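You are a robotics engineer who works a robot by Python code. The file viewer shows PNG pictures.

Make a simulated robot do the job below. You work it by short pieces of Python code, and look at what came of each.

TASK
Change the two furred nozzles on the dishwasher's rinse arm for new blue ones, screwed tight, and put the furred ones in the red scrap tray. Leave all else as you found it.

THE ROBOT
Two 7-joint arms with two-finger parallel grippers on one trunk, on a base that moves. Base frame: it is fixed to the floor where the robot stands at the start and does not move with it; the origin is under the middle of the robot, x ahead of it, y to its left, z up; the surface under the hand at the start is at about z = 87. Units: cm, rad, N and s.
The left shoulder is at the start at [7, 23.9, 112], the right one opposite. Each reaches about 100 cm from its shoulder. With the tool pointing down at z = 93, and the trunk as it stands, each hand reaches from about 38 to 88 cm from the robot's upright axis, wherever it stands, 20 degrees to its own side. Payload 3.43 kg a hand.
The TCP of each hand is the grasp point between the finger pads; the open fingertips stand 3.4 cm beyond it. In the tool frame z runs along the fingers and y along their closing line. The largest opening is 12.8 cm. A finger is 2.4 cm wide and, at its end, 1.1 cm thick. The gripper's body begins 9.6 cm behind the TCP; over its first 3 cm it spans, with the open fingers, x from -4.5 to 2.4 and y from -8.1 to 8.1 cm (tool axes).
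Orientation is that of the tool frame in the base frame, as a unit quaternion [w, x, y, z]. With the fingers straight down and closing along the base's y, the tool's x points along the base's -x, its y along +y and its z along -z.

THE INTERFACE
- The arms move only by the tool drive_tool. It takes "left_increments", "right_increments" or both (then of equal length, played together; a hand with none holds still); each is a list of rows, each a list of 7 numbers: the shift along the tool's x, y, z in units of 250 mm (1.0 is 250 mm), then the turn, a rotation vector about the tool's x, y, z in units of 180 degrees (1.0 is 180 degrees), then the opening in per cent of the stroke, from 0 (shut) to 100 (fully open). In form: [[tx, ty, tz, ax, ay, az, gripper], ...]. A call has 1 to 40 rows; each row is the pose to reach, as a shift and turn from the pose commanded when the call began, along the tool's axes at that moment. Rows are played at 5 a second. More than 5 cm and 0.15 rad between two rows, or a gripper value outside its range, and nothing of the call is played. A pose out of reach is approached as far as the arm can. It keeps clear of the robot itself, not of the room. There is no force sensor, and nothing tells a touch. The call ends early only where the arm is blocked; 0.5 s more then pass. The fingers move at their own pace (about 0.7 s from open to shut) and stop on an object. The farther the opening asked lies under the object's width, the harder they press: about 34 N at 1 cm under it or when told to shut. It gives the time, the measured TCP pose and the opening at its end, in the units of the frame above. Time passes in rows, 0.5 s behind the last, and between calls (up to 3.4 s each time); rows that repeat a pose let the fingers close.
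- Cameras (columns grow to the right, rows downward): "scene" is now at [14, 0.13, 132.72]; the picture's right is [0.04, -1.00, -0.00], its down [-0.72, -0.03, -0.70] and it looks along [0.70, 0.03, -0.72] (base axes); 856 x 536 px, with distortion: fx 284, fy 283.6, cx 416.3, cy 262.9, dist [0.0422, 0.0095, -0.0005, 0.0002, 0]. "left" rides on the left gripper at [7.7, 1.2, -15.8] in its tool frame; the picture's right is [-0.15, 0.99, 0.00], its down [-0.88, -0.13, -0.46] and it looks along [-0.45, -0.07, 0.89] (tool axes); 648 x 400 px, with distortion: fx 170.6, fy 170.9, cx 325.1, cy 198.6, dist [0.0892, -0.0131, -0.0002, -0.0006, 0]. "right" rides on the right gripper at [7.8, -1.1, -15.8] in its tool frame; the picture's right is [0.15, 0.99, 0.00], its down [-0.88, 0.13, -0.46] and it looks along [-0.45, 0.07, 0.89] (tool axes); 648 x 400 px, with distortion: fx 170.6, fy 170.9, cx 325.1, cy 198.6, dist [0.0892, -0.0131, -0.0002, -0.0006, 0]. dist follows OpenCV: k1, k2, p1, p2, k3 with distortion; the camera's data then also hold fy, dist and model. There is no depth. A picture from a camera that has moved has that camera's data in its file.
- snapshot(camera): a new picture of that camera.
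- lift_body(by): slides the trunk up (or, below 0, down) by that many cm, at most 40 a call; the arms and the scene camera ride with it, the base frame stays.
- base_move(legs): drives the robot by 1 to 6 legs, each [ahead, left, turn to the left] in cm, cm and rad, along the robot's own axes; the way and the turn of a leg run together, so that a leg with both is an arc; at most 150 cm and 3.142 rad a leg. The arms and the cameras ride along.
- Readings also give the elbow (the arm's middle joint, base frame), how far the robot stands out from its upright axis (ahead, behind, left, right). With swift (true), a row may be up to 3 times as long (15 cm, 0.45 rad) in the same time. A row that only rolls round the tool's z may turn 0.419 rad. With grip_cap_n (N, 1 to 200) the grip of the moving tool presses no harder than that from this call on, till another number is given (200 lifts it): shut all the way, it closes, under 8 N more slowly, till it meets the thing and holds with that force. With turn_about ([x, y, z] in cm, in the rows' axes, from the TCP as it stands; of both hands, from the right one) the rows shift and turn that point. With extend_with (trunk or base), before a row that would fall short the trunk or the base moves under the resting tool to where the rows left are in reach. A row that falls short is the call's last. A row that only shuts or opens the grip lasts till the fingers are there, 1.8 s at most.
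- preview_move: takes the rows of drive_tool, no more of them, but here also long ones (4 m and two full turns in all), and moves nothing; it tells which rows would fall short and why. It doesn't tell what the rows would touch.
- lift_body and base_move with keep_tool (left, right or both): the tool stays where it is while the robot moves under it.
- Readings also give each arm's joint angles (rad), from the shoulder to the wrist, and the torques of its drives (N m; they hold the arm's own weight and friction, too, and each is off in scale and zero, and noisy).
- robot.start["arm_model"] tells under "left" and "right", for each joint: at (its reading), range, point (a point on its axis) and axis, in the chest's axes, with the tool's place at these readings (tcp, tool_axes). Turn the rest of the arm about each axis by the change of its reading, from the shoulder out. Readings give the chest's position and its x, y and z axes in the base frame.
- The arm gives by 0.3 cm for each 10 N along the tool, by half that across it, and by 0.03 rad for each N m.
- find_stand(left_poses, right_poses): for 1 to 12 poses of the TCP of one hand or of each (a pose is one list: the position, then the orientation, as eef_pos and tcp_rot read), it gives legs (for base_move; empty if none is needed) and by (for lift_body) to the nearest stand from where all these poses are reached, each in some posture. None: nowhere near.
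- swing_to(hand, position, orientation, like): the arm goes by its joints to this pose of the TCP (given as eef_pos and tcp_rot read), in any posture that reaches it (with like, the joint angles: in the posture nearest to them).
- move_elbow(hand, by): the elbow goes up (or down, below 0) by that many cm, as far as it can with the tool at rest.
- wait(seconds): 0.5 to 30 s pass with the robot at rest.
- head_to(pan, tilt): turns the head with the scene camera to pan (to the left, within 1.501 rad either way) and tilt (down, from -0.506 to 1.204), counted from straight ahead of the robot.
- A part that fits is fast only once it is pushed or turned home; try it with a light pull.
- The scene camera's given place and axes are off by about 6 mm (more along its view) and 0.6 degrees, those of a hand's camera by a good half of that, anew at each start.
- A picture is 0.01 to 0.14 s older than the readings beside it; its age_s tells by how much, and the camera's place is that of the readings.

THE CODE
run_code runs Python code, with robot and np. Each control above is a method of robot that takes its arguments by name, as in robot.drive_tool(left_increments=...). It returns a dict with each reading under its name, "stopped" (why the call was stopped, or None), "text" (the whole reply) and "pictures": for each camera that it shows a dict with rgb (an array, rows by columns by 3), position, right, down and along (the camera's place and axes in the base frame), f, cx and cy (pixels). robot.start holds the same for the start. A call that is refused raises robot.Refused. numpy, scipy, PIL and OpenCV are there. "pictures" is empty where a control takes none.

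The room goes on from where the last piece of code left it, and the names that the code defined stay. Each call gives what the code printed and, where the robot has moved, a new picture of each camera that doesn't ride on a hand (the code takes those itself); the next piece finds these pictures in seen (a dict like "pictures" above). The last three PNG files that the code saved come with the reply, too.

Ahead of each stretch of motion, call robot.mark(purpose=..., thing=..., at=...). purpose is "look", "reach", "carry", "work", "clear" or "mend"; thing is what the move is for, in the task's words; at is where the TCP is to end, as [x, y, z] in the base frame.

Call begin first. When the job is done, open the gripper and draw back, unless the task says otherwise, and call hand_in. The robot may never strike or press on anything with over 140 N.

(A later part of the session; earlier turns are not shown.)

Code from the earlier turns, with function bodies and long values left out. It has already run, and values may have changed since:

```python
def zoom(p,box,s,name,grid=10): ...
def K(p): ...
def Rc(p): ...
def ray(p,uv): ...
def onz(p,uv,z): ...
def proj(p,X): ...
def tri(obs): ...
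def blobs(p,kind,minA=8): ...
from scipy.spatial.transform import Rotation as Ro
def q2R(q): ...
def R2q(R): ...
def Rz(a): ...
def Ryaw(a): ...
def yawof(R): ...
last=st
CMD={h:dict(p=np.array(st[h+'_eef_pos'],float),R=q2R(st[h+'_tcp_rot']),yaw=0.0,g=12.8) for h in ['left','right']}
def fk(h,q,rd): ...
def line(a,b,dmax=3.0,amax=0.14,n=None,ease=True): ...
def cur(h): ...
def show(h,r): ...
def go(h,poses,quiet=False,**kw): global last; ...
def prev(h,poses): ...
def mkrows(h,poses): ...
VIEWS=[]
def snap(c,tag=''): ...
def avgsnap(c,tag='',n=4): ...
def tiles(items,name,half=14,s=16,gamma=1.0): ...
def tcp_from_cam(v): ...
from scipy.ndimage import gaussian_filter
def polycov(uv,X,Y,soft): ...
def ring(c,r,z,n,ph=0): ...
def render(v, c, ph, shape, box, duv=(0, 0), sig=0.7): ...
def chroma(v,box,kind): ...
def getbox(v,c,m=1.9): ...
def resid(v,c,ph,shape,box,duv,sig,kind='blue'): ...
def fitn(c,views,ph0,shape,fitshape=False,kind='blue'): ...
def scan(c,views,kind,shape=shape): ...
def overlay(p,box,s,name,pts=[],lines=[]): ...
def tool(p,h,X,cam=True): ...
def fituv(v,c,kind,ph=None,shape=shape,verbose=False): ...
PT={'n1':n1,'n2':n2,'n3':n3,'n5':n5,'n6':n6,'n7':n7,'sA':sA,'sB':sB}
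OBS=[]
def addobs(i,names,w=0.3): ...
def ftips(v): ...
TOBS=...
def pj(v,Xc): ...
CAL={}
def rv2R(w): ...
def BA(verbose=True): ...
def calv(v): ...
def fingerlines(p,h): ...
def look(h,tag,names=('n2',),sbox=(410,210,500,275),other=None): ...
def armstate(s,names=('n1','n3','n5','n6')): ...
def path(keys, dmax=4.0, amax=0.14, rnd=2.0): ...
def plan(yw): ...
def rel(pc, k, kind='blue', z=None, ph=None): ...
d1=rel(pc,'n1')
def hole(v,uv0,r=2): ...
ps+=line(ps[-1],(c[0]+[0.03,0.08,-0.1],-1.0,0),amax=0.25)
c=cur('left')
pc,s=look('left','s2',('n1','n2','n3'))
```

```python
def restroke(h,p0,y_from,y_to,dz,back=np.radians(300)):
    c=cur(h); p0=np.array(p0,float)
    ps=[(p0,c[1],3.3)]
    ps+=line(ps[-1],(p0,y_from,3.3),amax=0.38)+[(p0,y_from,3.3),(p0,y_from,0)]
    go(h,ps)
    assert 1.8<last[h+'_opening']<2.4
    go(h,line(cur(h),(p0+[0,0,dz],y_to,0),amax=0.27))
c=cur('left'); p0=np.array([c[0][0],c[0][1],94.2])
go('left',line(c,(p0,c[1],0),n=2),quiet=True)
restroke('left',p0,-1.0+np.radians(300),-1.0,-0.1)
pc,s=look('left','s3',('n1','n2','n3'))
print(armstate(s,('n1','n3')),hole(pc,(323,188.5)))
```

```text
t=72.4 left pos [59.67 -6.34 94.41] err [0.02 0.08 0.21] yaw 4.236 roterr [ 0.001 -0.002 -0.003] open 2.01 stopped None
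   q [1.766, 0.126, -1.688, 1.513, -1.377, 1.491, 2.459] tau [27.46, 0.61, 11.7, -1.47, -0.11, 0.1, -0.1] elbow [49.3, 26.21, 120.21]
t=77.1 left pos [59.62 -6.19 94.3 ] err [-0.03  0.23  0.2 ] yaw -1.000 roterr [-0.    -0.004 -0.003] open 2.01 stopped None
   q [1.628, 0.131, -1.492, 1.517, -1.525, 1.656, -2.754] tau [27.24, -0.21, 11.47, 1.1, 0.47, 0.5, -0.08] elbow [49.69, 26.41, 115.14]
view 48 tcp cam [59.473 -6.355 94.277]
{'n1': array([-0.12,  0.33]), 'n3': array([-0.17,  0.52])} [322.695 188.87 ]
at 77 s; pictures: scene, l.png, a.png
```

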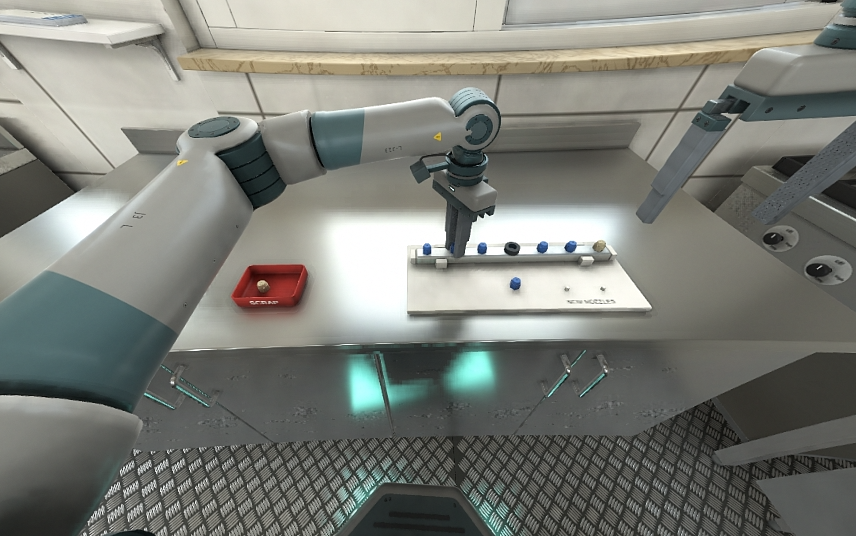

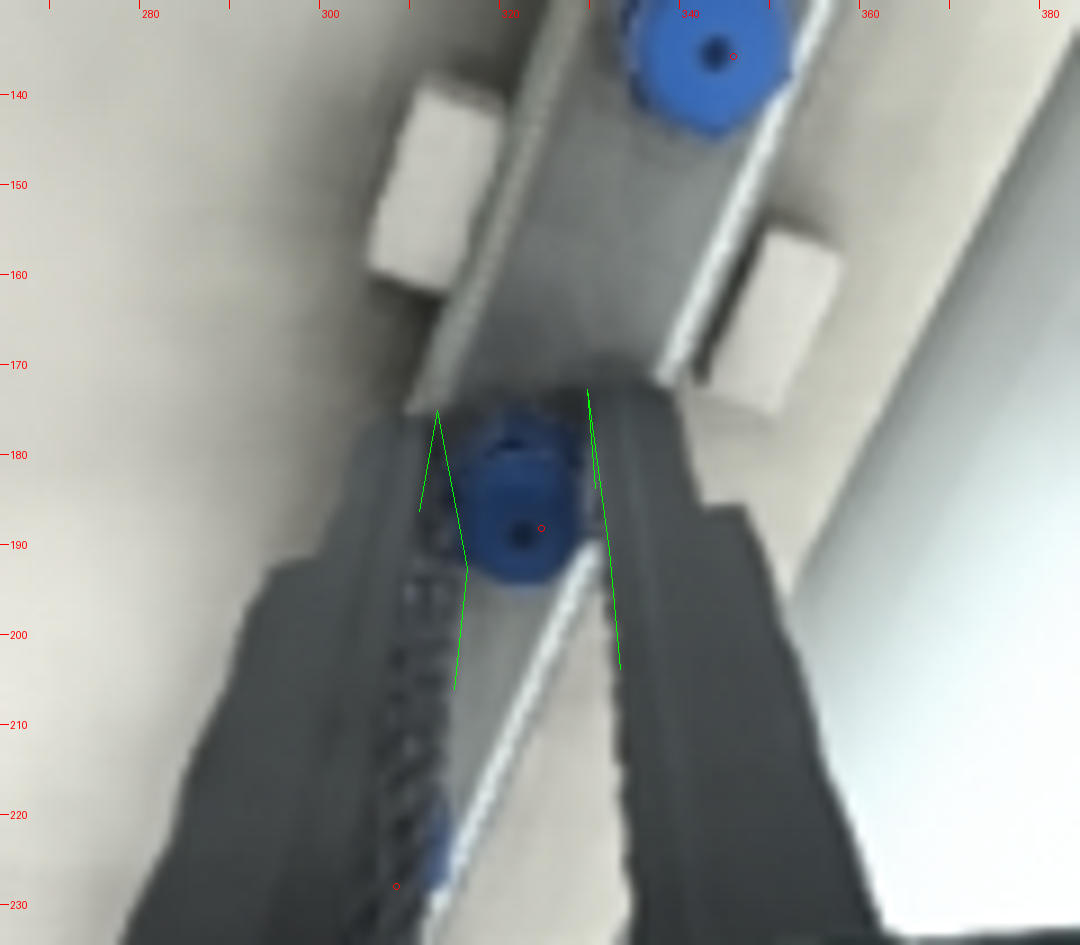

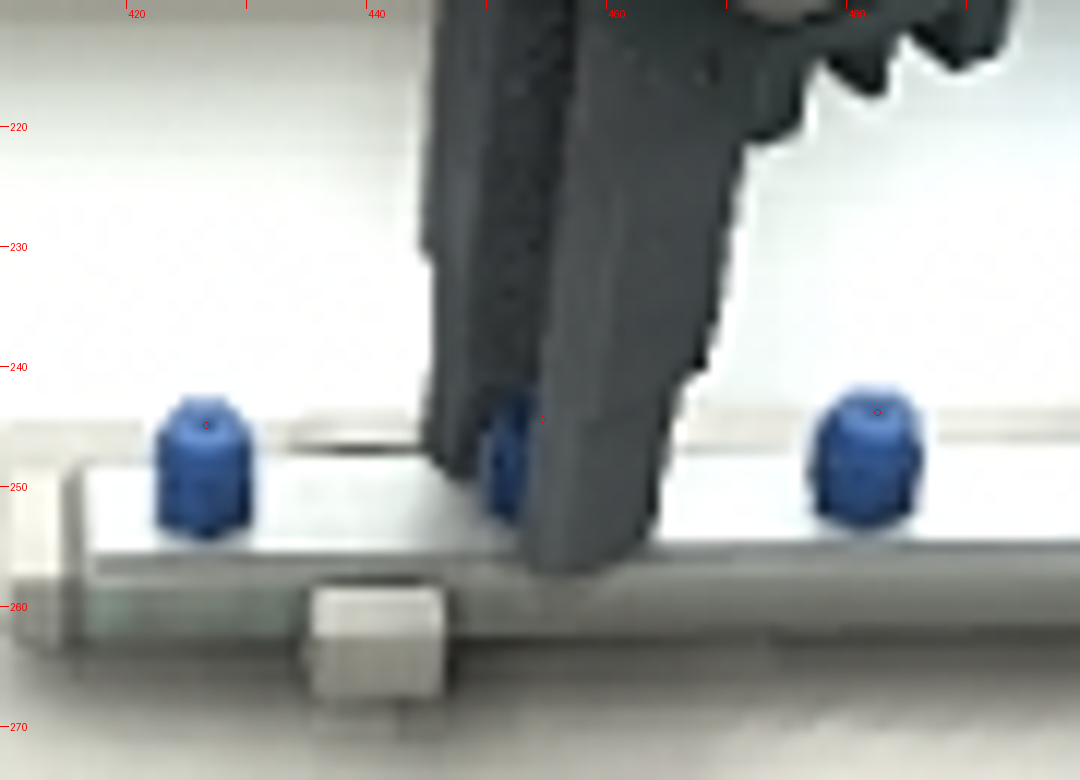

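```python
c=cur('left'); p0=c[0]+[0.02,0,0.03]
restroke('left',p0,-1.0+np.radians(300),-1.0,-0.1)
pc,s=look('left','s4',('n1','n2','n3'))
print(armstate(s,('n1','n3')),hole(pc,(323,188.5)))
```

```text
t=81.4 left pos [59.65 -6.32 94.39] err [-0.02  0.1   0.26] yaw 4.236 roterr [-0.002 -0.001  0.002] open 2.01 stopped None
   q [1.756, 0.129, -1.674, 1.511, -1.386, 1.503, 2.464] tau [27.6, 1.02, 10.99, -1.22, -0.12, 0.24, -0.05] elbow [48.95, 26.27, 119.82]
t=86.1 left pos [59.59 -6.38 94.35] err [-0.08  0.04  0.32] yaw -1.000 roterr [ 0.002 -0.001  0.001] open 2.01 stopped None
   q [1.625, 0.129, -1.487, 1.511, -1.525, 1.662, -2.754] tau [27.55, 1.89, 11.53, 0.08, 0.0, 0.55, -0.05] elbow [49.78, 26.19, 114.77]
view 50 tcp cam [59.625 -6.367 94.113]
{'n1': array([0.16, 0.28]), 'n3': array([0.2 , 0.55])} [322.659 189.032]
at 86 s; pictures: scene, l.png, a.png
```

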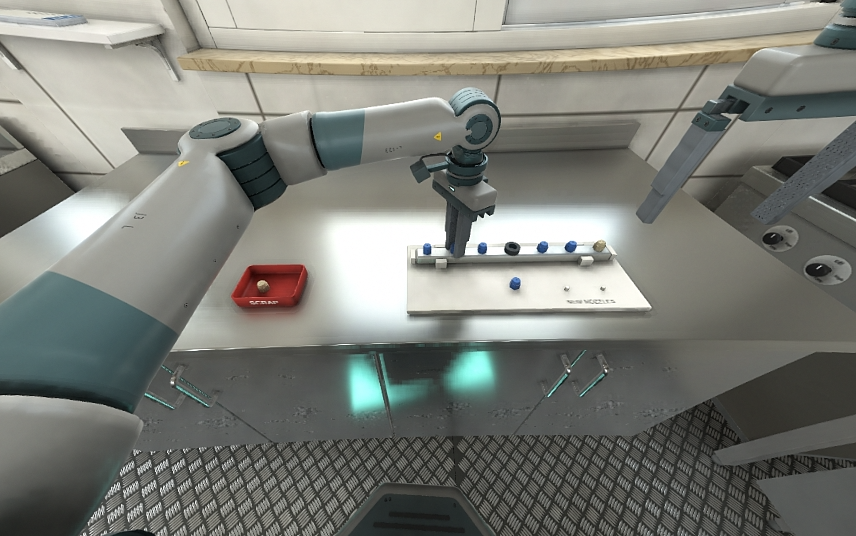

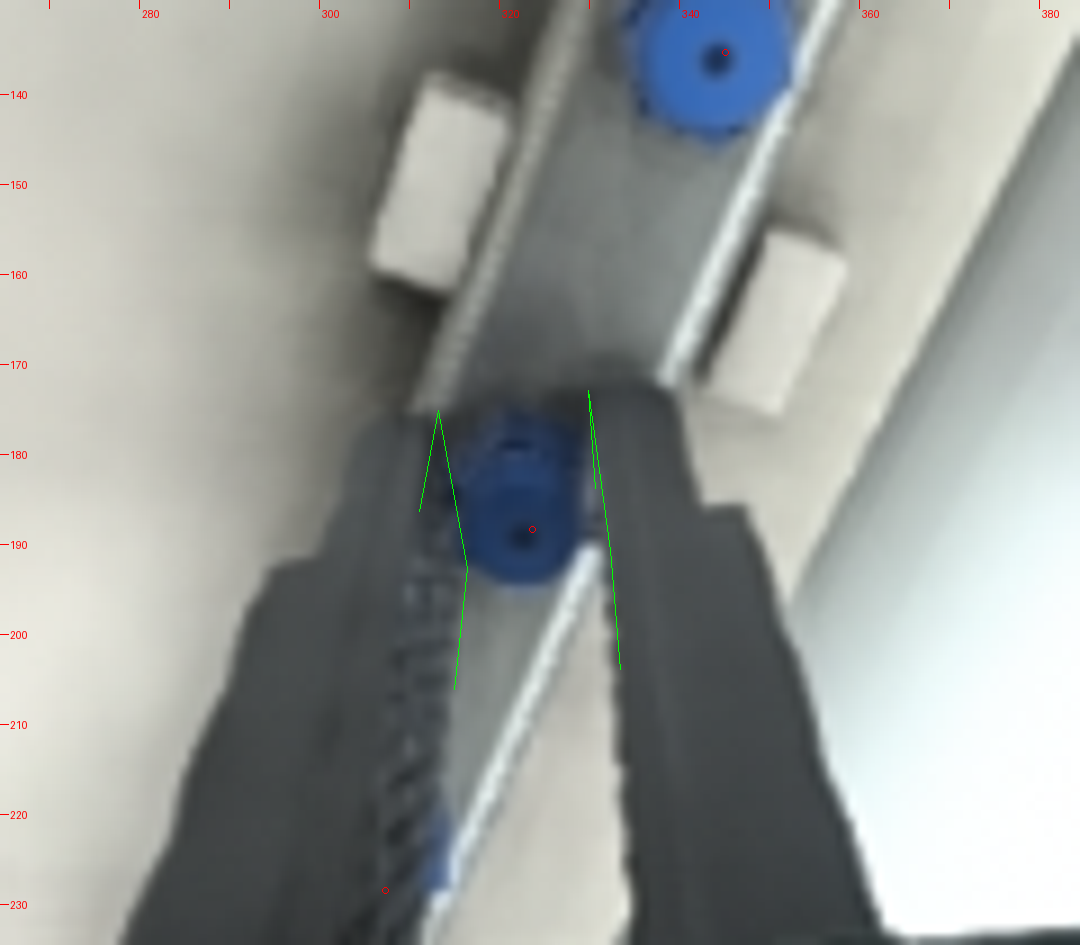

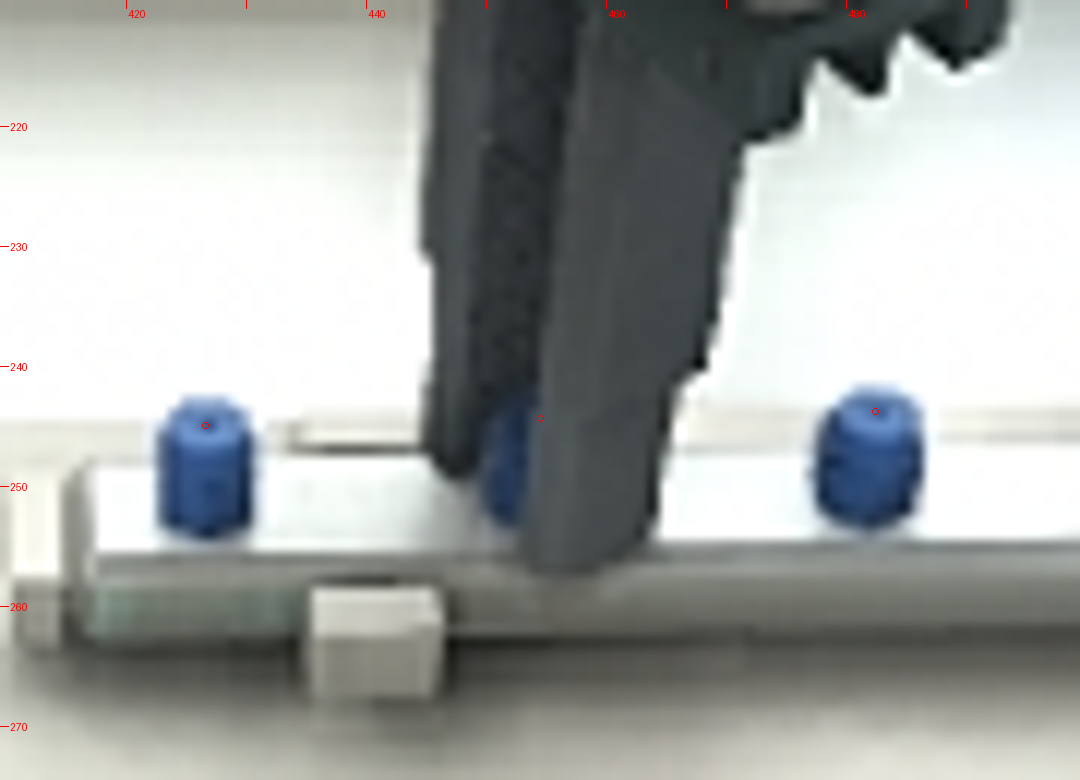

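```python
def regrip(h,p0,y_from):
    c=cur(h); p0=np.array(p0,float)
    ps=[(p0,c[1],3.3)]
    ps+=line(ps[-1],(p0,y_from,3.3),amax=0.38)+[(p0,y_from,3.3),(p0,y_from,0)]
    go(h,ps)
def tighten(h,ymin,step=0.5,lim=0.2):
    g0=last[h+'_opening']
    while CMD[h]['yaw']-step>ymin-1e-6:
        c=cur(h); r=go(h,line(c,(c[0]+[0,0,-0.12*step/6.283],c[1]-step,0),amax=0.14),quiet=True)
        e=Ro.from_matrix(q2R(r[h+'_tcp_rot'])@CMD[h]['R'].T).as_rotvec()
        print('yaw %.2f'%CMD[h]['yaw'],'tau',r[h+'_joint torques'],'open',r[h+'_opening'],'lag',e,'z',r[h+'_eef_pos'])
        if r['stopped'] or abs(r[h+'_joint torques'][6])>lim or abs(r[h+'_opening']-g0)>0.06: break
c=cur('left'); regrip('left',c[0]+[0,0,0.03],-1.0+np.radians(300))
tighten('left',-1.0)
pc,s=look('left','s5',('n1','n2','n3'))
print(armstate(s,('n1','n3')),hole(pc,(323,188.5)))
```

```text
t=90.4 left pos [59.66 -6.29 94.31] err [-0.01  0.13  0.25] yaw 4.236 roterr [ 0.001 -0.002  0.002] open 2.01 stopped None
   q [1.761, 0.129, -1.672, 1.513, -1.382, 1.503, 2.466] tau [27.18, 0.64, 11.54, -1.59, -0.17, 0.19, -0.02] elbow [49.07, 26.27, 119.62]
yaw 3.74 tau [26.22, 0.67, 10.53, -0.28, -0.23, 0.08, -0.07] open 2.01 lag [-0.002 -0.001 -0.002] z [59.65, -6.28, 94.3]
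yaw 3.24 tau [25.54, 1.33, 10.13, -0.47, -0.05, 0.61, -0.01] open 2.01 lag [0.    0.    0.002] z [59.65, -6.27, 94.29]
yaw 2.74 tau [26.0, 0.31, 10.62, -0.46, -0.12, -0.01, -0.07] open 2.01 lag [0.    0.002 0.001] z [59.66, -6.26, 94.28]
yaw 2.24 tau [27.1, -0.28, 11.59, -0.44, 0.06, 0.16, -0.01] open 2.01 lag [0.001 0.002 0.001] z [59.67, -6.25, 94.27]
yaw 1.74 tau [27.26, 0.14, 11.54, -0.23, -0.1, 0.18, -0.16] open 2.01 lag [-0.     0.003  0.003] z [59.68, -6.25, 94.26]
yaw 1.24 tau [26.03, -0.79, 11.24, 0.37, 0.42, 0.01, -0.08] open 1.87 lag [ 0.006 -0.001 -0.003] z [59.52, -6.35, 94.16]
view 52 tcp cam [59.654 -6.328 94.18 ]
{'n1': array([0.05, 0.34]), 'n3': array([0.12, 0.53])} [322.485 189.408]
at 98 s; pictures: scene, l.png, a.png
```

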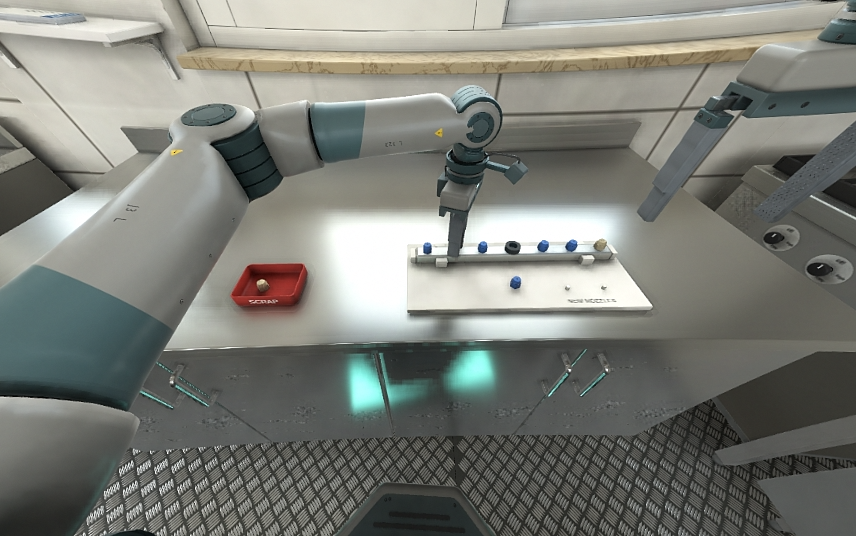

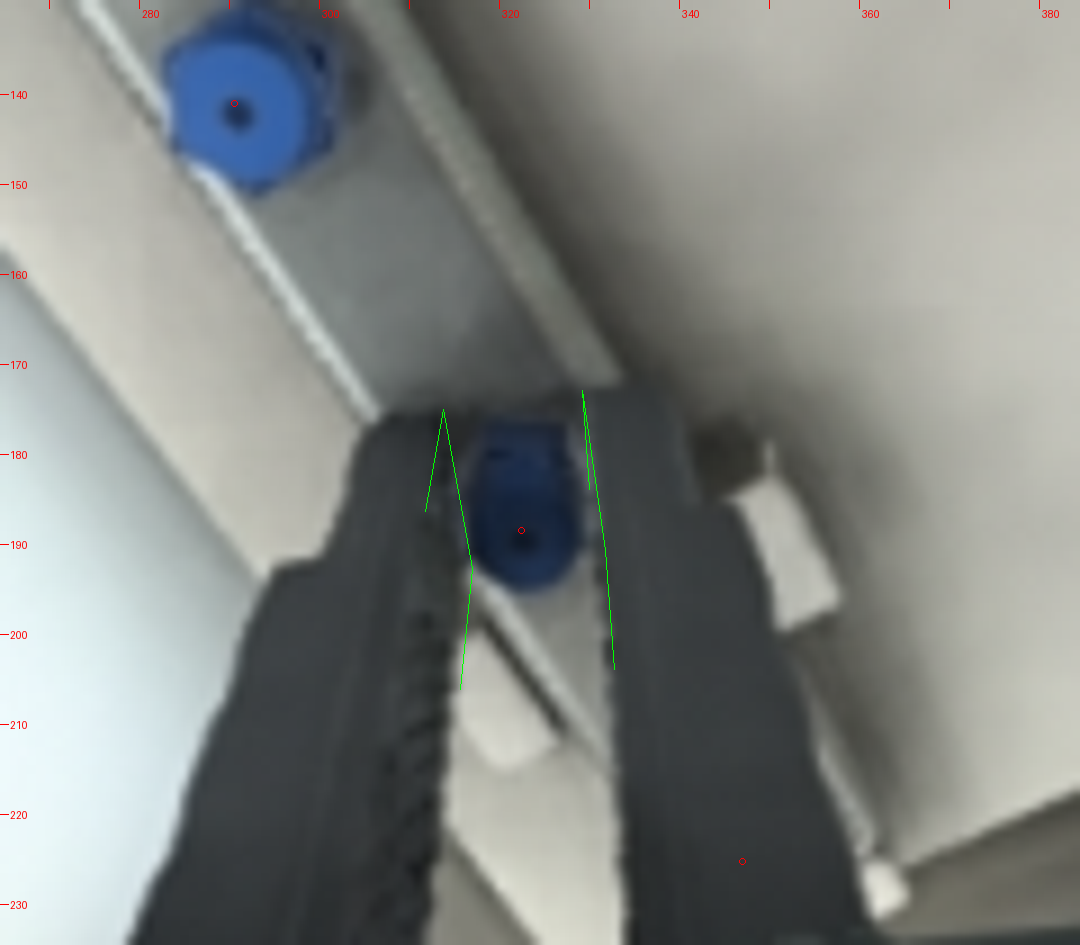

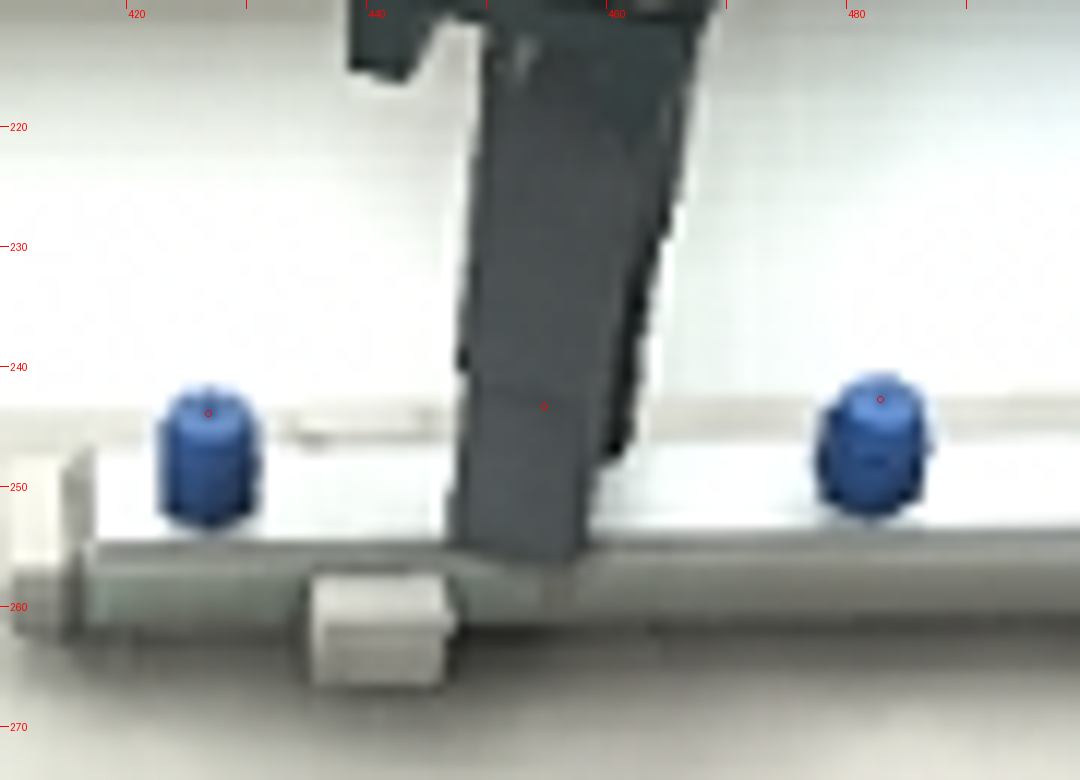

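```python
def step(h,dy,n=2):
    c=cur(h); r=go(h,line(c,(c[0],c[1]+dy,0),n=n),quiet=True)
    e=Ro.from_matrix(q2R(r[h+'_tcp_rot'])@CMD[h]['R'].T).as_rotvec()
    print('yaw %.2f'%CMD[h]['yaw'],'tau',r[h+'_joint torques'],'open',r[h+'_opening'],'lag',e,'z',r[h+'_eef_pos'])
    return r
vs=[VIEWS[50],VIEWS[52]]
for i in range(3):
    r=step('left',-0.17); vs.append(avgsnap('left','t'))
    if abs(r['left_joint torques'][6])>0.35: break
tiles([(v,(322,185)) for v in vs],'l.png',half=14,s=15,gamma=0.5)
```

```text
yaw 1.07 tau [26.13, -0.51, 11.11, 1.52, 0.65, 0.19, -0.22] open 1.74 lag [-0.005 -0.003  0.   ] z [59.49, -6.36, 94.16]
yaw 0.90 tau [27.12, -0.36, 11.25, 0.56, 0.08, 0.18, -0.55] open 1.83 lag [-0.002 -0.001  0.013] z [59.51, -6.35, 94.15]
at 100 s; pictures: scene, l.png
```

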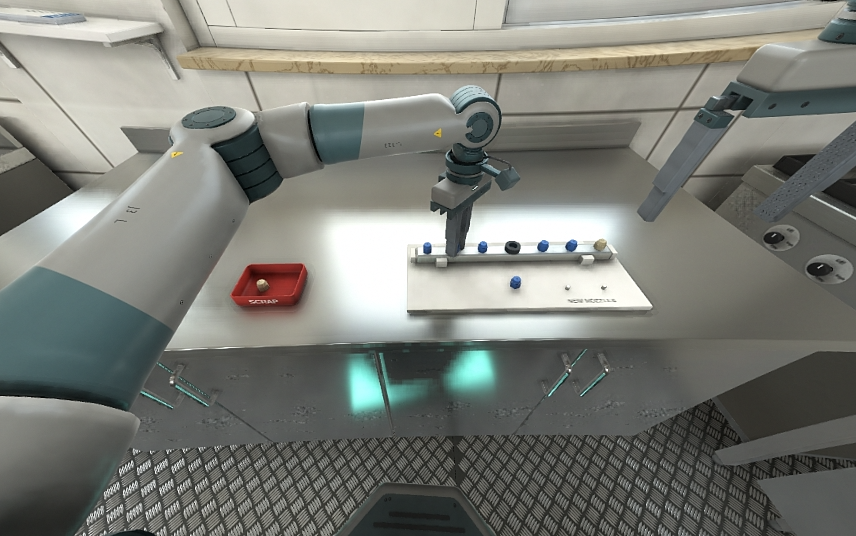

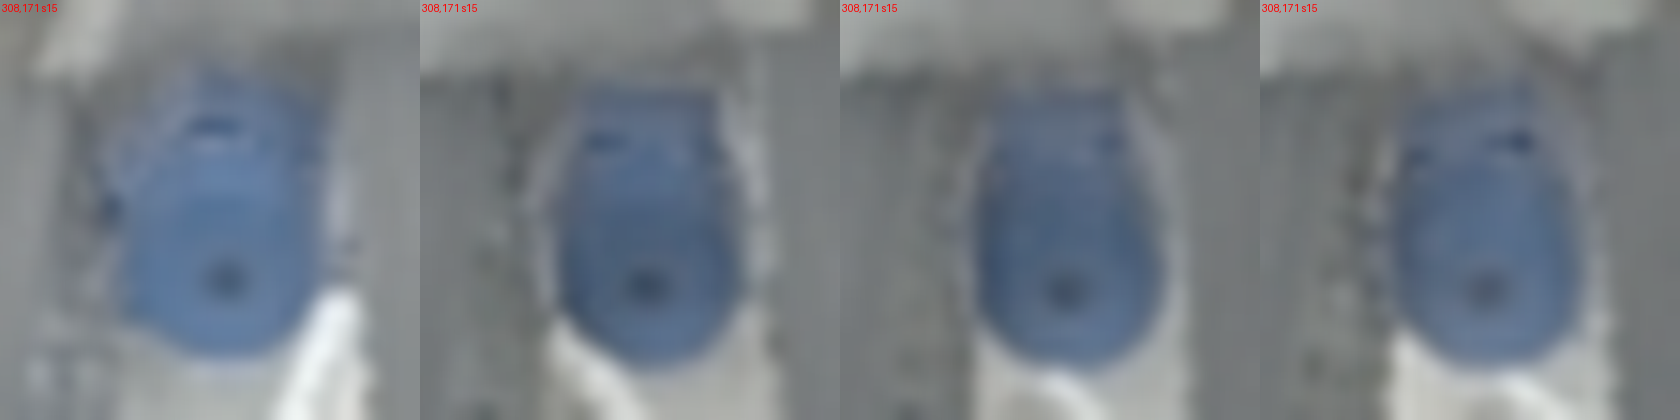

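```python
robot.mark(purpose='clear',thing='new blue nozzle on the left stud',at=[47,54,108])
c=cur('left')
ps=[(c[0],c[1],3.4)]
ps+=path([ps[-1],(c[0]+[0,0,9],c[1],3.4),([47,54,108],1.3,12.8)],rnd=3)
r=prev('left',ps)
if 'every row' in r['text']:
    go('left',ps)
    s=calv(avgsnap('scene','L done')); overlay(s,(410,225,530,300),12,'a.png',pts=[PT[k] for k in('n1','n2','n3','sB')])
    print({k:(fituv(s,PT[k],'blue',verbose=True)-proj(s,PT[k])[0]).round(2) for k in('n1','n2','n3','n5','n6','sB')})
```

```text
every row is in reach
t=106.1 left pos [ 47.05  54.03 107.69] err [ 0.05  0.03 -0.31] yaw 1.300 roterr [ 0.001 -0.004 -0.003] open 12.6 stopped None
   q [1.887, 1.358, -1.401, 1.791, -1.391, 2.014, -1.363] tau [13.21, -7.15, 10.58, 0.22, 0.06, 0.03, 0.04] elbow [18.33, 65.06, 116.45]
scene L done 4.59 30.0 [0.168 0.313]
scene L done 4.59 20.0 [0.222 0.233]
scene L done 4.81 10.0 [0.153 0.491]
scene L done 6.46 40.0 [0.127 0.373]
scene L done 6.44 20.0 [0.211 0.352]
scene L done 3.83 20.0 [ 0.256 -0.214]
{'n1': array([0.17, 0.31]), 'n2': array([0.22, 0.23]), 'n3': array([0.15, 0.49]), 'n5': array([0.13, 0.37]), 'n6': array([0.21, 0.35]), 'sB': array([ 0.26, -0.21])}
at 106 s; pictures: scene, a.png
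```

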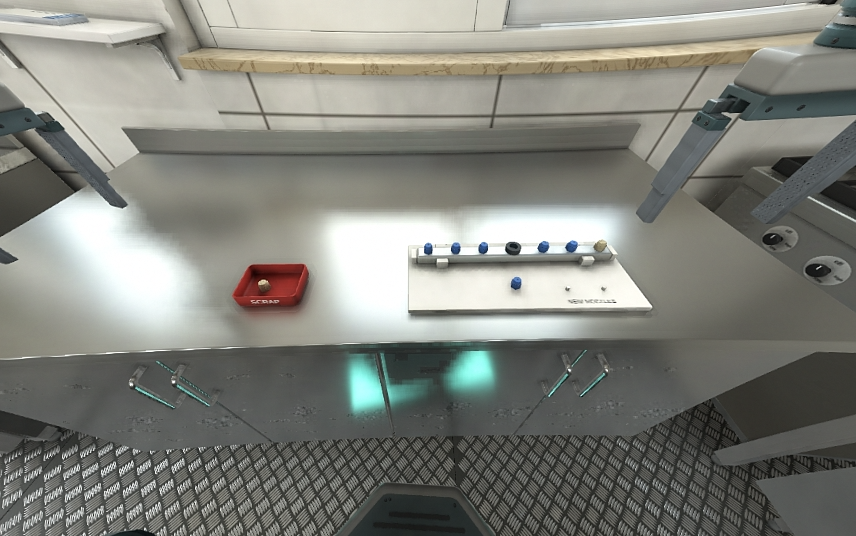

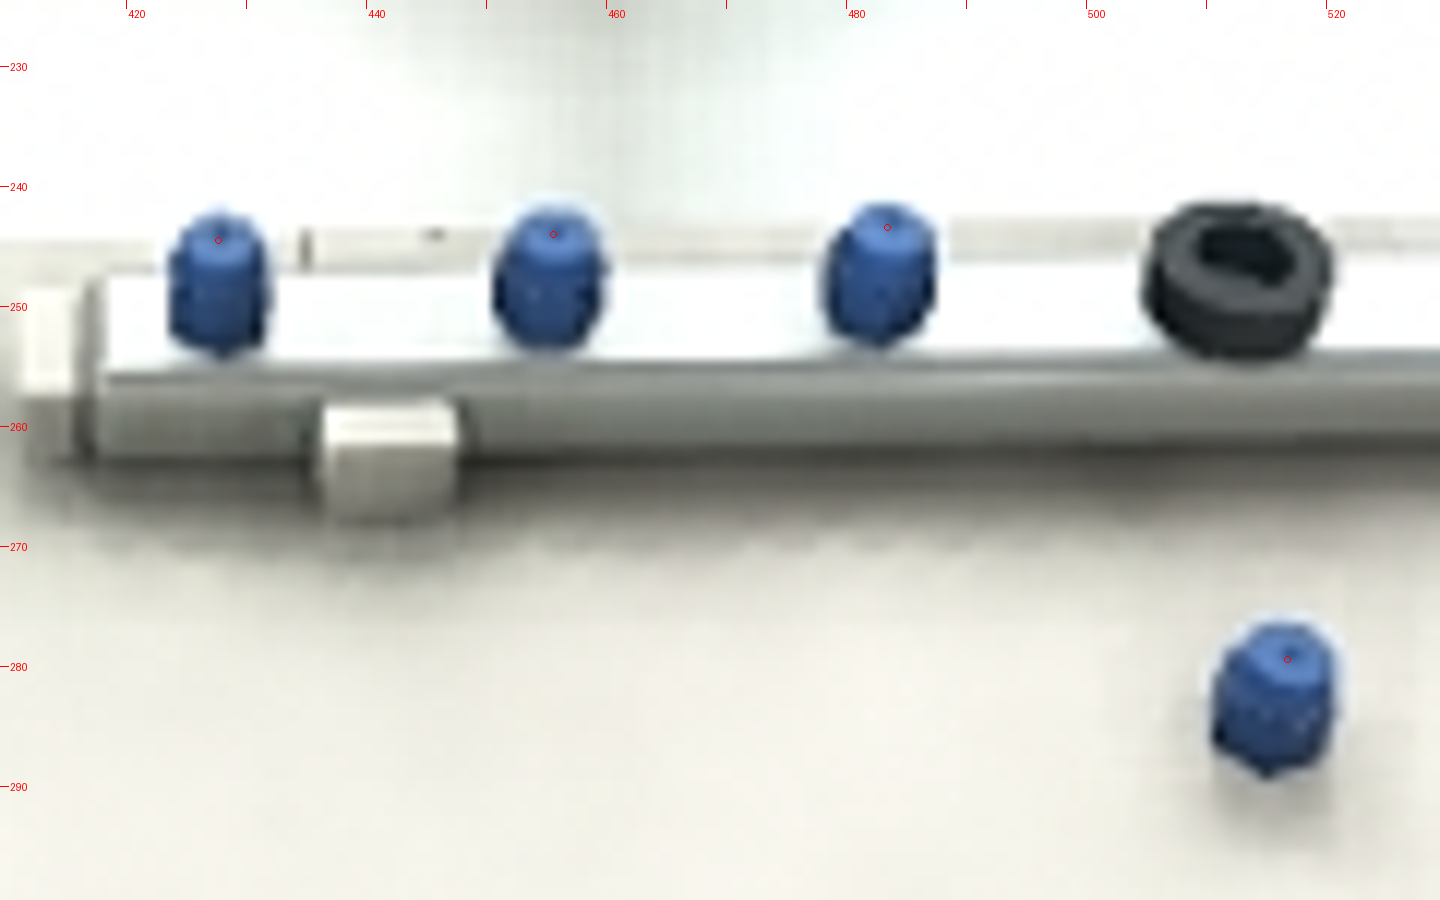

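```python
n7=PT['n7']
a=(n7+[0,0,2],-1.0,4)
prev('right',line(cur('right'),a,n=8)+line(a,(a[0],-5.8,4),n=24))
prev('right',line(cur('right'),a,n=8)+line(a,(a[0],2.0,4),n=30))
b=(n7+[0,0,6],0.4,4)
prev('right',line(cur('right'),b,n=6)+line(b,([50.5,28.3,98],0.8,4),n=16)+line(([50.5,28.3,98],0.8,4),([50.5,28.3,91.4],0.8,4),n=3))
def rt(v): g=v['right_g']/2; return tool(v,'right',[[1.17,-g,3.4],[1.17,g,3.4],[-1.17,-g,3.4],[-1.17,g,3.4]])
v=avgsnap('right','r0'); print(len(VIEWS)-1); print(proj(v,rt(v)))
tiles([(v,X) for X in rt(v)],'r.png',half=9,s=22,gamma=0.7)
```

```text
right hand would fall short: row 32 (row 32: joint 3, 7 at its end (1 is at the shoulder); short by 0.2 cm and 0.209 rad; another posture of the arm reaches the last pose; with extend_with the robot looks for a place from which the rows are in reach)
right hand would fall short: row 25, 26, 27, 28, 29, 30, 31, 32, 33, 34, 35, 36, 37, 38 (row 25: joint 7 at its end (1 is at the shoulder); short by 0.1 cm and 0.105 rad; another posture of the arm reaches the last pose; with extend_with the robot looks for a place from which the rows are in reach)
every row is in reach
57
[[271.258 165.701]
 [379.848 181.087]
 [271.32  184.543]
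 [374.321 198.362]]
at 106 s; pictures: scene, r.png
```

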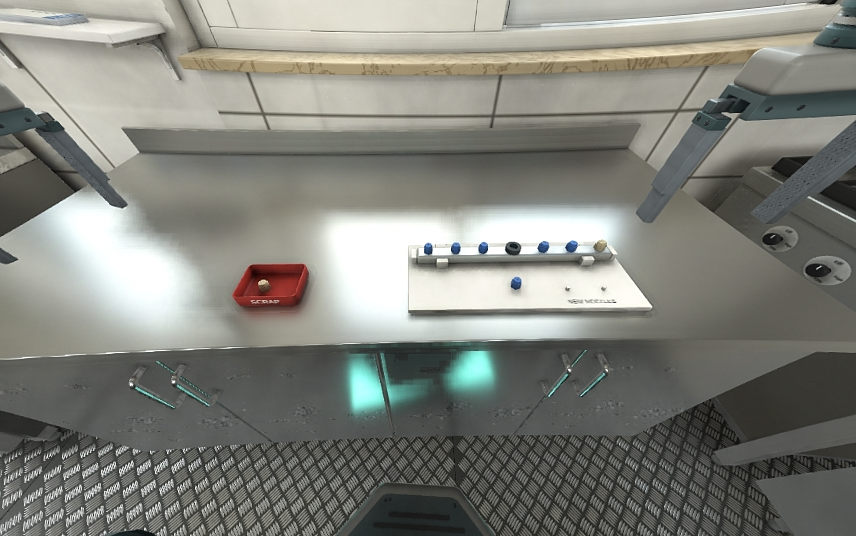

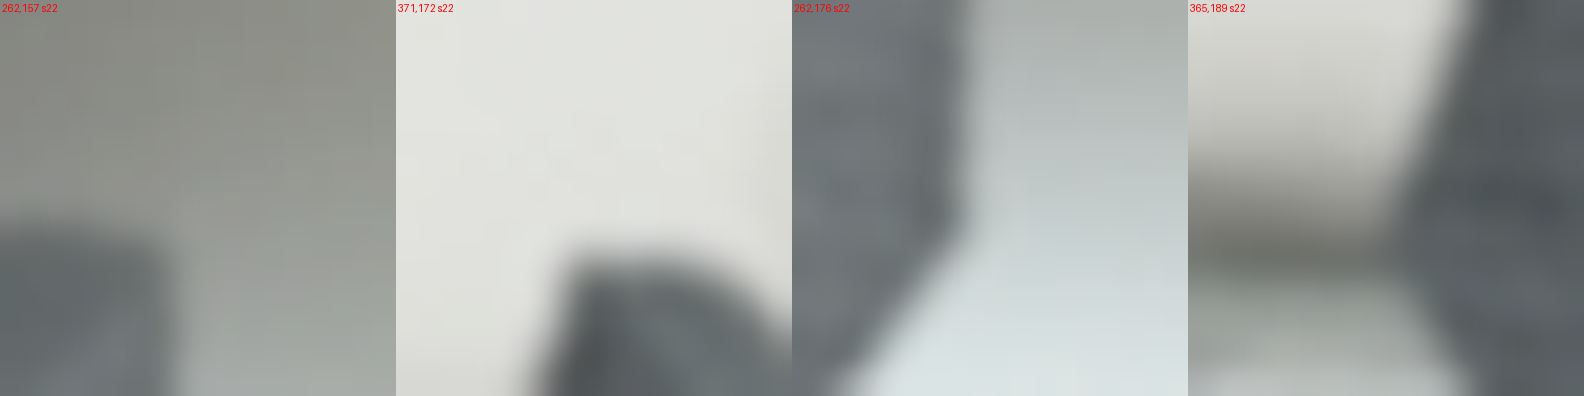

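```python
TOBS+=[('right',(1,-1,12.82),(269.5,167.4)),('right',(1,1,12.82),(378.3,182.9)),('right',(-1,-1,12.82),(269.5,186.05)),('right',(-1,1,12.82),(373.2,199.6))]
robot.mark(purpose='reach',thing='right furred nozzle',at=[61.65,-37.3,94.2])
c=cur('right')
go('right',path([c,([58.0,-37.2,102.5],-2.1,7.0)]))
v=avgsnap('right','r1'); i1=len(VIEWS)-1
go('right',path([cur('right'),([61.6,-37.3,98.2],-3.2,4.0),([61.6,-37.3,96.5],-3.7,3.5)],rnd=0.8))
pc,s=look('right','r2',('n6','n7'),sbox=(555,215,645,290)); i2=len(VIEWS)-2
zoom(VIEWS[i1],(200,80,460,270),5,'r.png'); print(i1,i2)
```

```text
t=110.8 right pos [ 57.95 -37.08 102.55] err [-0.05  0.12  0.05] yaw -2.100 roterr [-0.003 -0.002  0.001] open 7.07 stopped None
   q [1.976, 0.988, -1.752, 1.763, -1.33, 1.684, -0.272] tau [21.63, -6.89, 8.07, -1.92, 0.16, 0.03, 0.02] elbow [31.24, -57.61, 121.63]
t=114.1 right pos [ 61.58 -37.23  96.52] err [-0.02  0.07  0.02] yaw -3.700 roterr [-0.006  0.002  0.001] open 3.51 stopped None
   q [1.944, 0.934, -1.894, 1.679, -1.361, 1.531, 1.262] tau [22.59, -6.81, 8.08, -2.02, 0.05, 0.05, 0.13] elbow [33.24, -56.62, 121.37]
view 59 tcp cam [ 61.553 -37.265  96.466]
58 59
at 114 s; pictures: scene, l.png, a.png, r.png
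```

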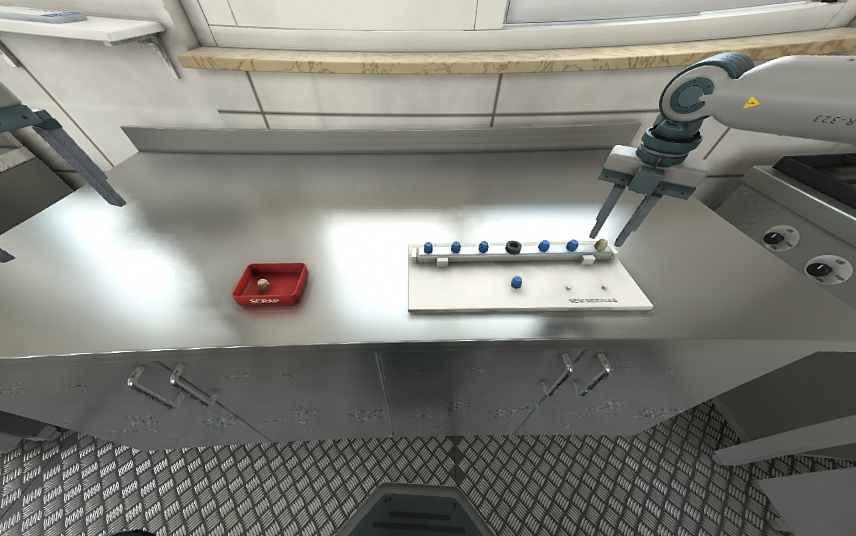

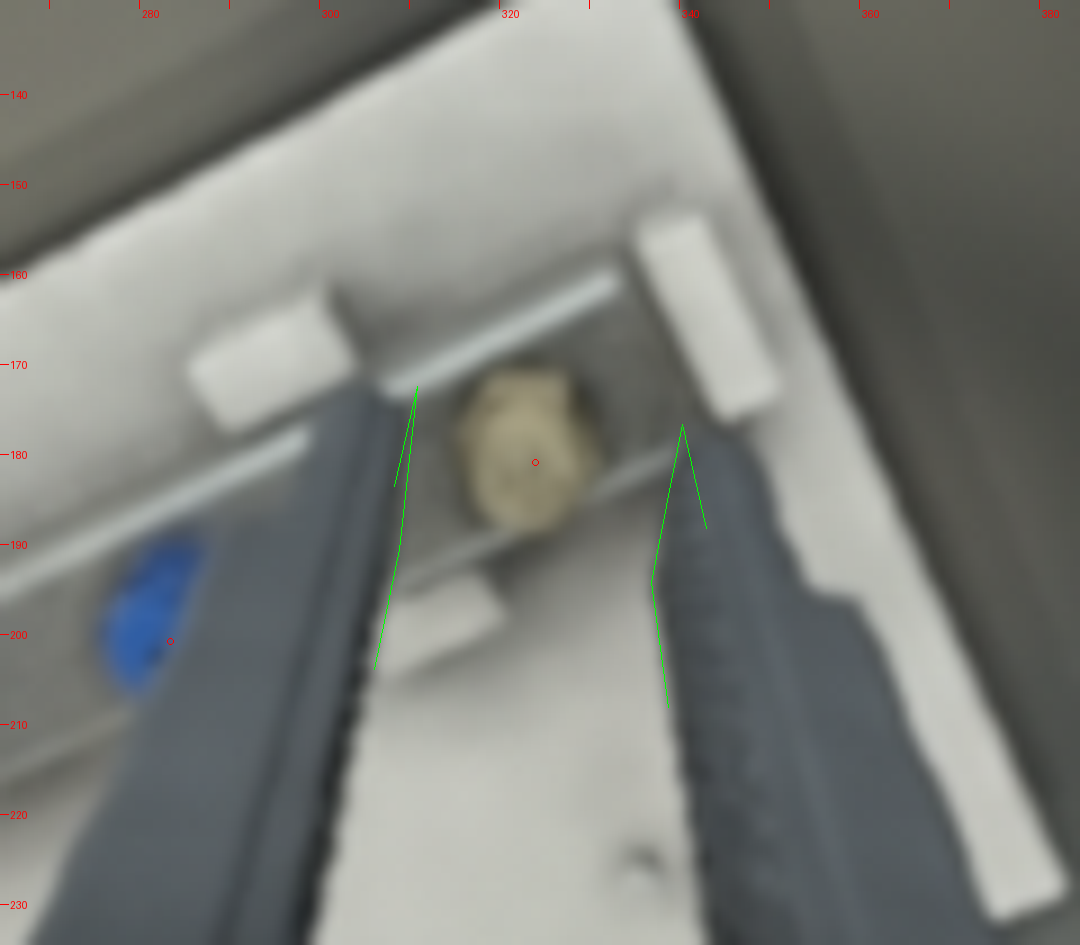

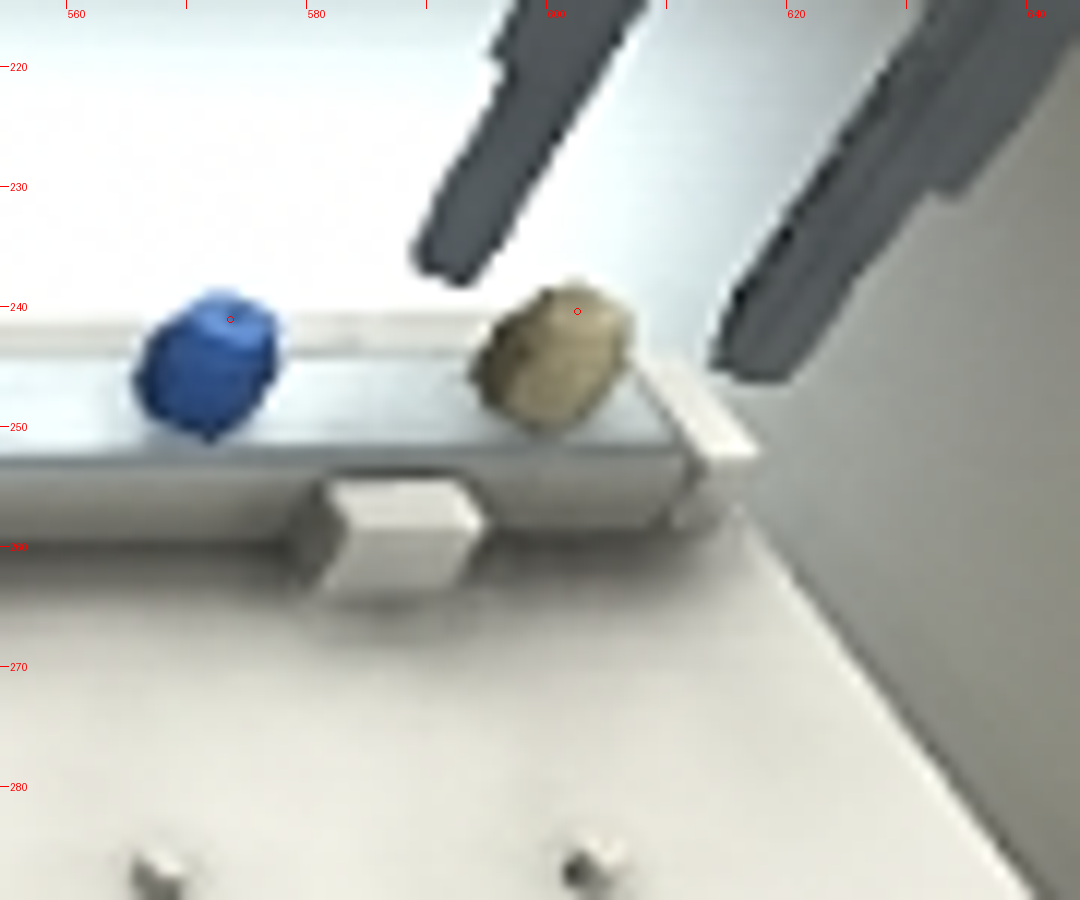

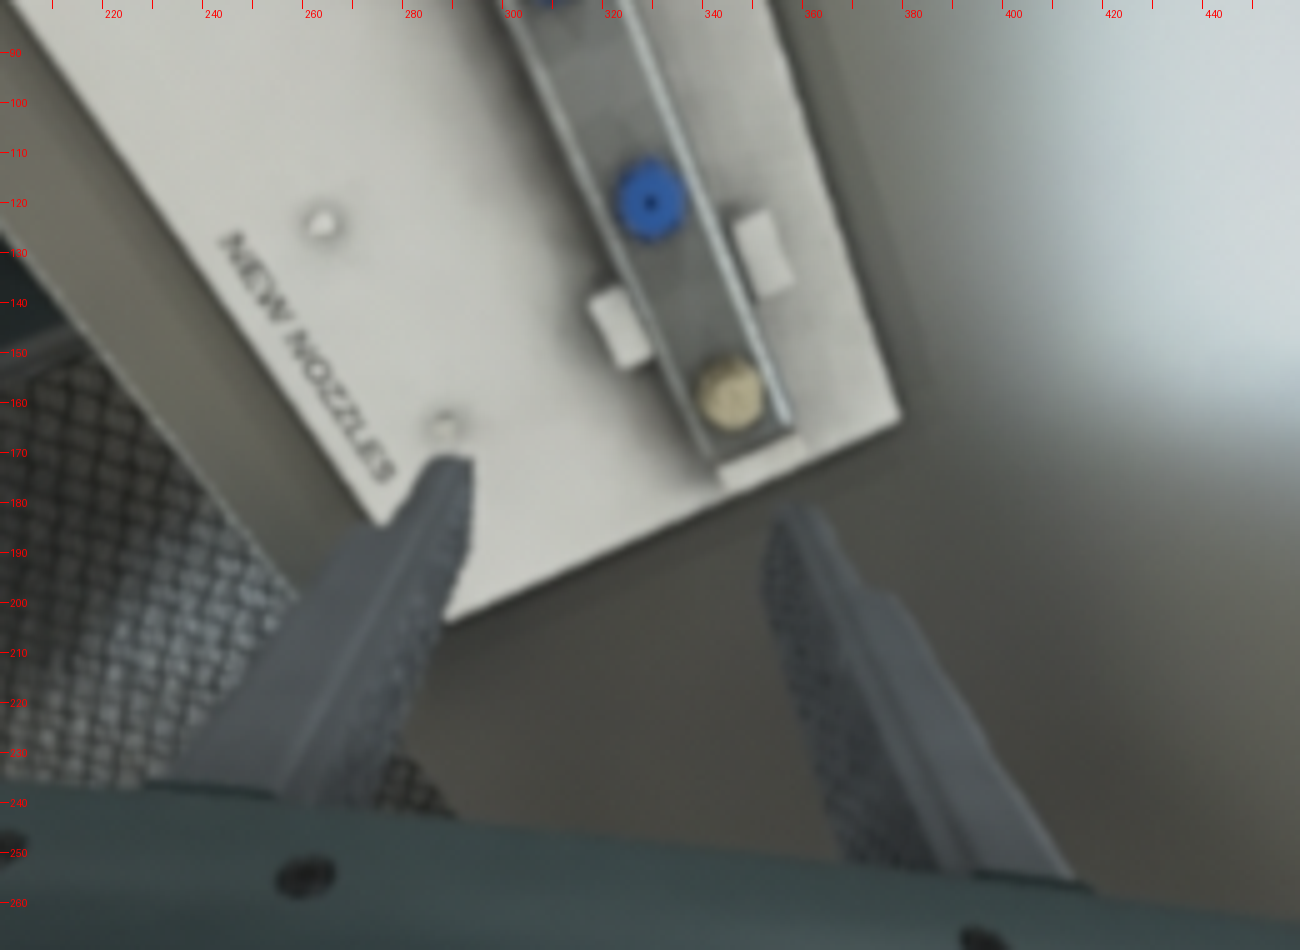

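```python
OBS0=list(OBS); CAL0=dict(CAL); PT0={k:v.copy() for k,v in PT.items()}
OBS=[]
def addobs(i,names,w=0.3):
    for k in names:
        kind='tan' if k in('n7',) else 'blue'
        v=calv(VIEWS[i]); uv=fituv(v,PT[k],kind,None,verbose=True); OBS.append((i,k,uv,w*(2 if kind=='tan' else 1)))
addobs(60,['n1','n2','n3','n5','n6','n7','sB']); addobs(57,['n1','n2','n5','n6','n7','sB']); addobs(58,['n5','n6','n7','sB']); addobs(59,['n5','n7'])
pts=BA(); CAL['left']=CAL0['left']; CAL['scene']=CAL0['scene']
pc=calv(VIEWS[59]); s=calv(VIEWS[60]); v58=calv(VIEWS[58])
print('block',tri([(pc,(344.5,176.5)),(v58,(342.8,173.5)),(s,(612.5,252.5))]),tri([(pc,(351.2,172.3)),(v58,(344.5,177.3)),(s,(617.8,252.3))]))
print('arm corner',tri([(pc,(333,160.3)),(v58,(357.3,164.5)),(s,(606,243.5))]))
scan(PT['n7'],[pc,v58],'tan')
PT.update({k:pts[k] for k in('n5','n6','n7','sB')})
d=rel(pc,'n7','tan'); print(d)
tiles([(pc,PT['n7']-[0,0,.8]),(v58,PT['n7']-[0,0,.8])],'l.png',half=14,s=22,gamma=0.8)
```

```text
scene r2 4.77 30.0 [0.135 0.4  ]
scene r2 4.65 30.0 [0.153 0.183]
scene r2 4.64 10.0 [0.278 0.525]
scene r2 6.63 20.0 [0.071 0.302]
scene r2 6.69 40.0 [0.203 0.355]
scene r2 6.07 40.0 [0.664 0.268]
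scene r2 4.09 20.0 [ 0.252 -0.255]
right r0 3.2 30.0 [ 1.326 -0.379]
right r0 3.97 50.0 [ 1.034 -0.433]
right r0 3.65 30.0 [ 0.845 -0.238]
right r0 3.46 40.0 [ 0.923 -0.298]
right r0 2.98 30.0 [0.781 0.552]
right r0 2.23 30.0 [ 0.34  -0.158]
right r1 4.88 30.0 [-0.194 -1.879]
right r1 3.54 30.0 [ 0.216 -0.496]
right r1 3.06 40.0 [-0.197 -0.   ]
right r1 4.45 30.0 [-0.503 -1.29 ]
right r2 5.21 30.0 [-1.319  1.117]
right r2 2.39 30.0 [-0.986  1.916]
cost 11.531659707668371 122 ex [-0.044  0.017  0.003]
scene [-0.027 -0.116 -0.262  0.003 -0.003 -0.004]
left [ 0.135  0.068 -0.078 -0.001  0.002 -0.003]
right [ 0.218 -0.272  0.021 -0.004 -0.002  0.001]
n1 [59.229 -0.204 92.375]
n2 [59.612 -6.216 92.38 ]
n3 [ 59.989 -12.229  92.382]
n5 [ 60.86  -25.16   92.369]
n6 [ 61.241 -31.18   92.374]
n7 [ 61.618 -37.192  92.383]
sB [ 52.063 -18.183  90.212]
57 r0 tcp [ 47.662 -36.429 112.538] [ 0.031 -0.022  0.013 -0.    -0.001 -0.001]
58 r1 tcp [ 58.035 -36.975 102.435] [-0.064  0.02  -0.014  0.     0.     0.   ]
59 r2 tcp [ 61.575 -37.264  96.462] [ 0.022  0.001 -0.004  0.    -0.    -0.   ]
worst [((57, 'n7'), np.float64(-1.4)), ((58, 'n6'), np.float64(-0.9)), ((57, 'n6'), np.float64(-0.9)), ((57, 'sB'), np.float64(0.6)), ((60, 'sB'), np.float64(0.6))]
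block (array([ 60.393, -39.828,  90.097]), [0.03, 0.01, 0.01]) (array([ 60.486, -40.804,  90.033]), [0.09, 0.19, 0.13])
arm corner (array([ 63.081, -39.302,  90.312]), [0.05, 0.13, 0.18])
right r2 best 30 duv [-0.626  1.247] uv [322.956 182.885] [2.61 2.59 2.55 2.49 2.44 2.41 2.39 2.41 2.45 2.5  2.55 2.59]
right r1 best 35 duv [-0.045 -0.319] uv [346.399 160.433] [3.15 3.15 3.16 3.13 3.1  3.07 3.05 3.05 3.05 3.07 3.1  3.13]
n7 seen at [ 61.544 -37.16   92.383] tool frame [-0.09  -0.113  4.082]
[-0.017  0.144  0.   ]
at 114 s; pictures: l.png
```

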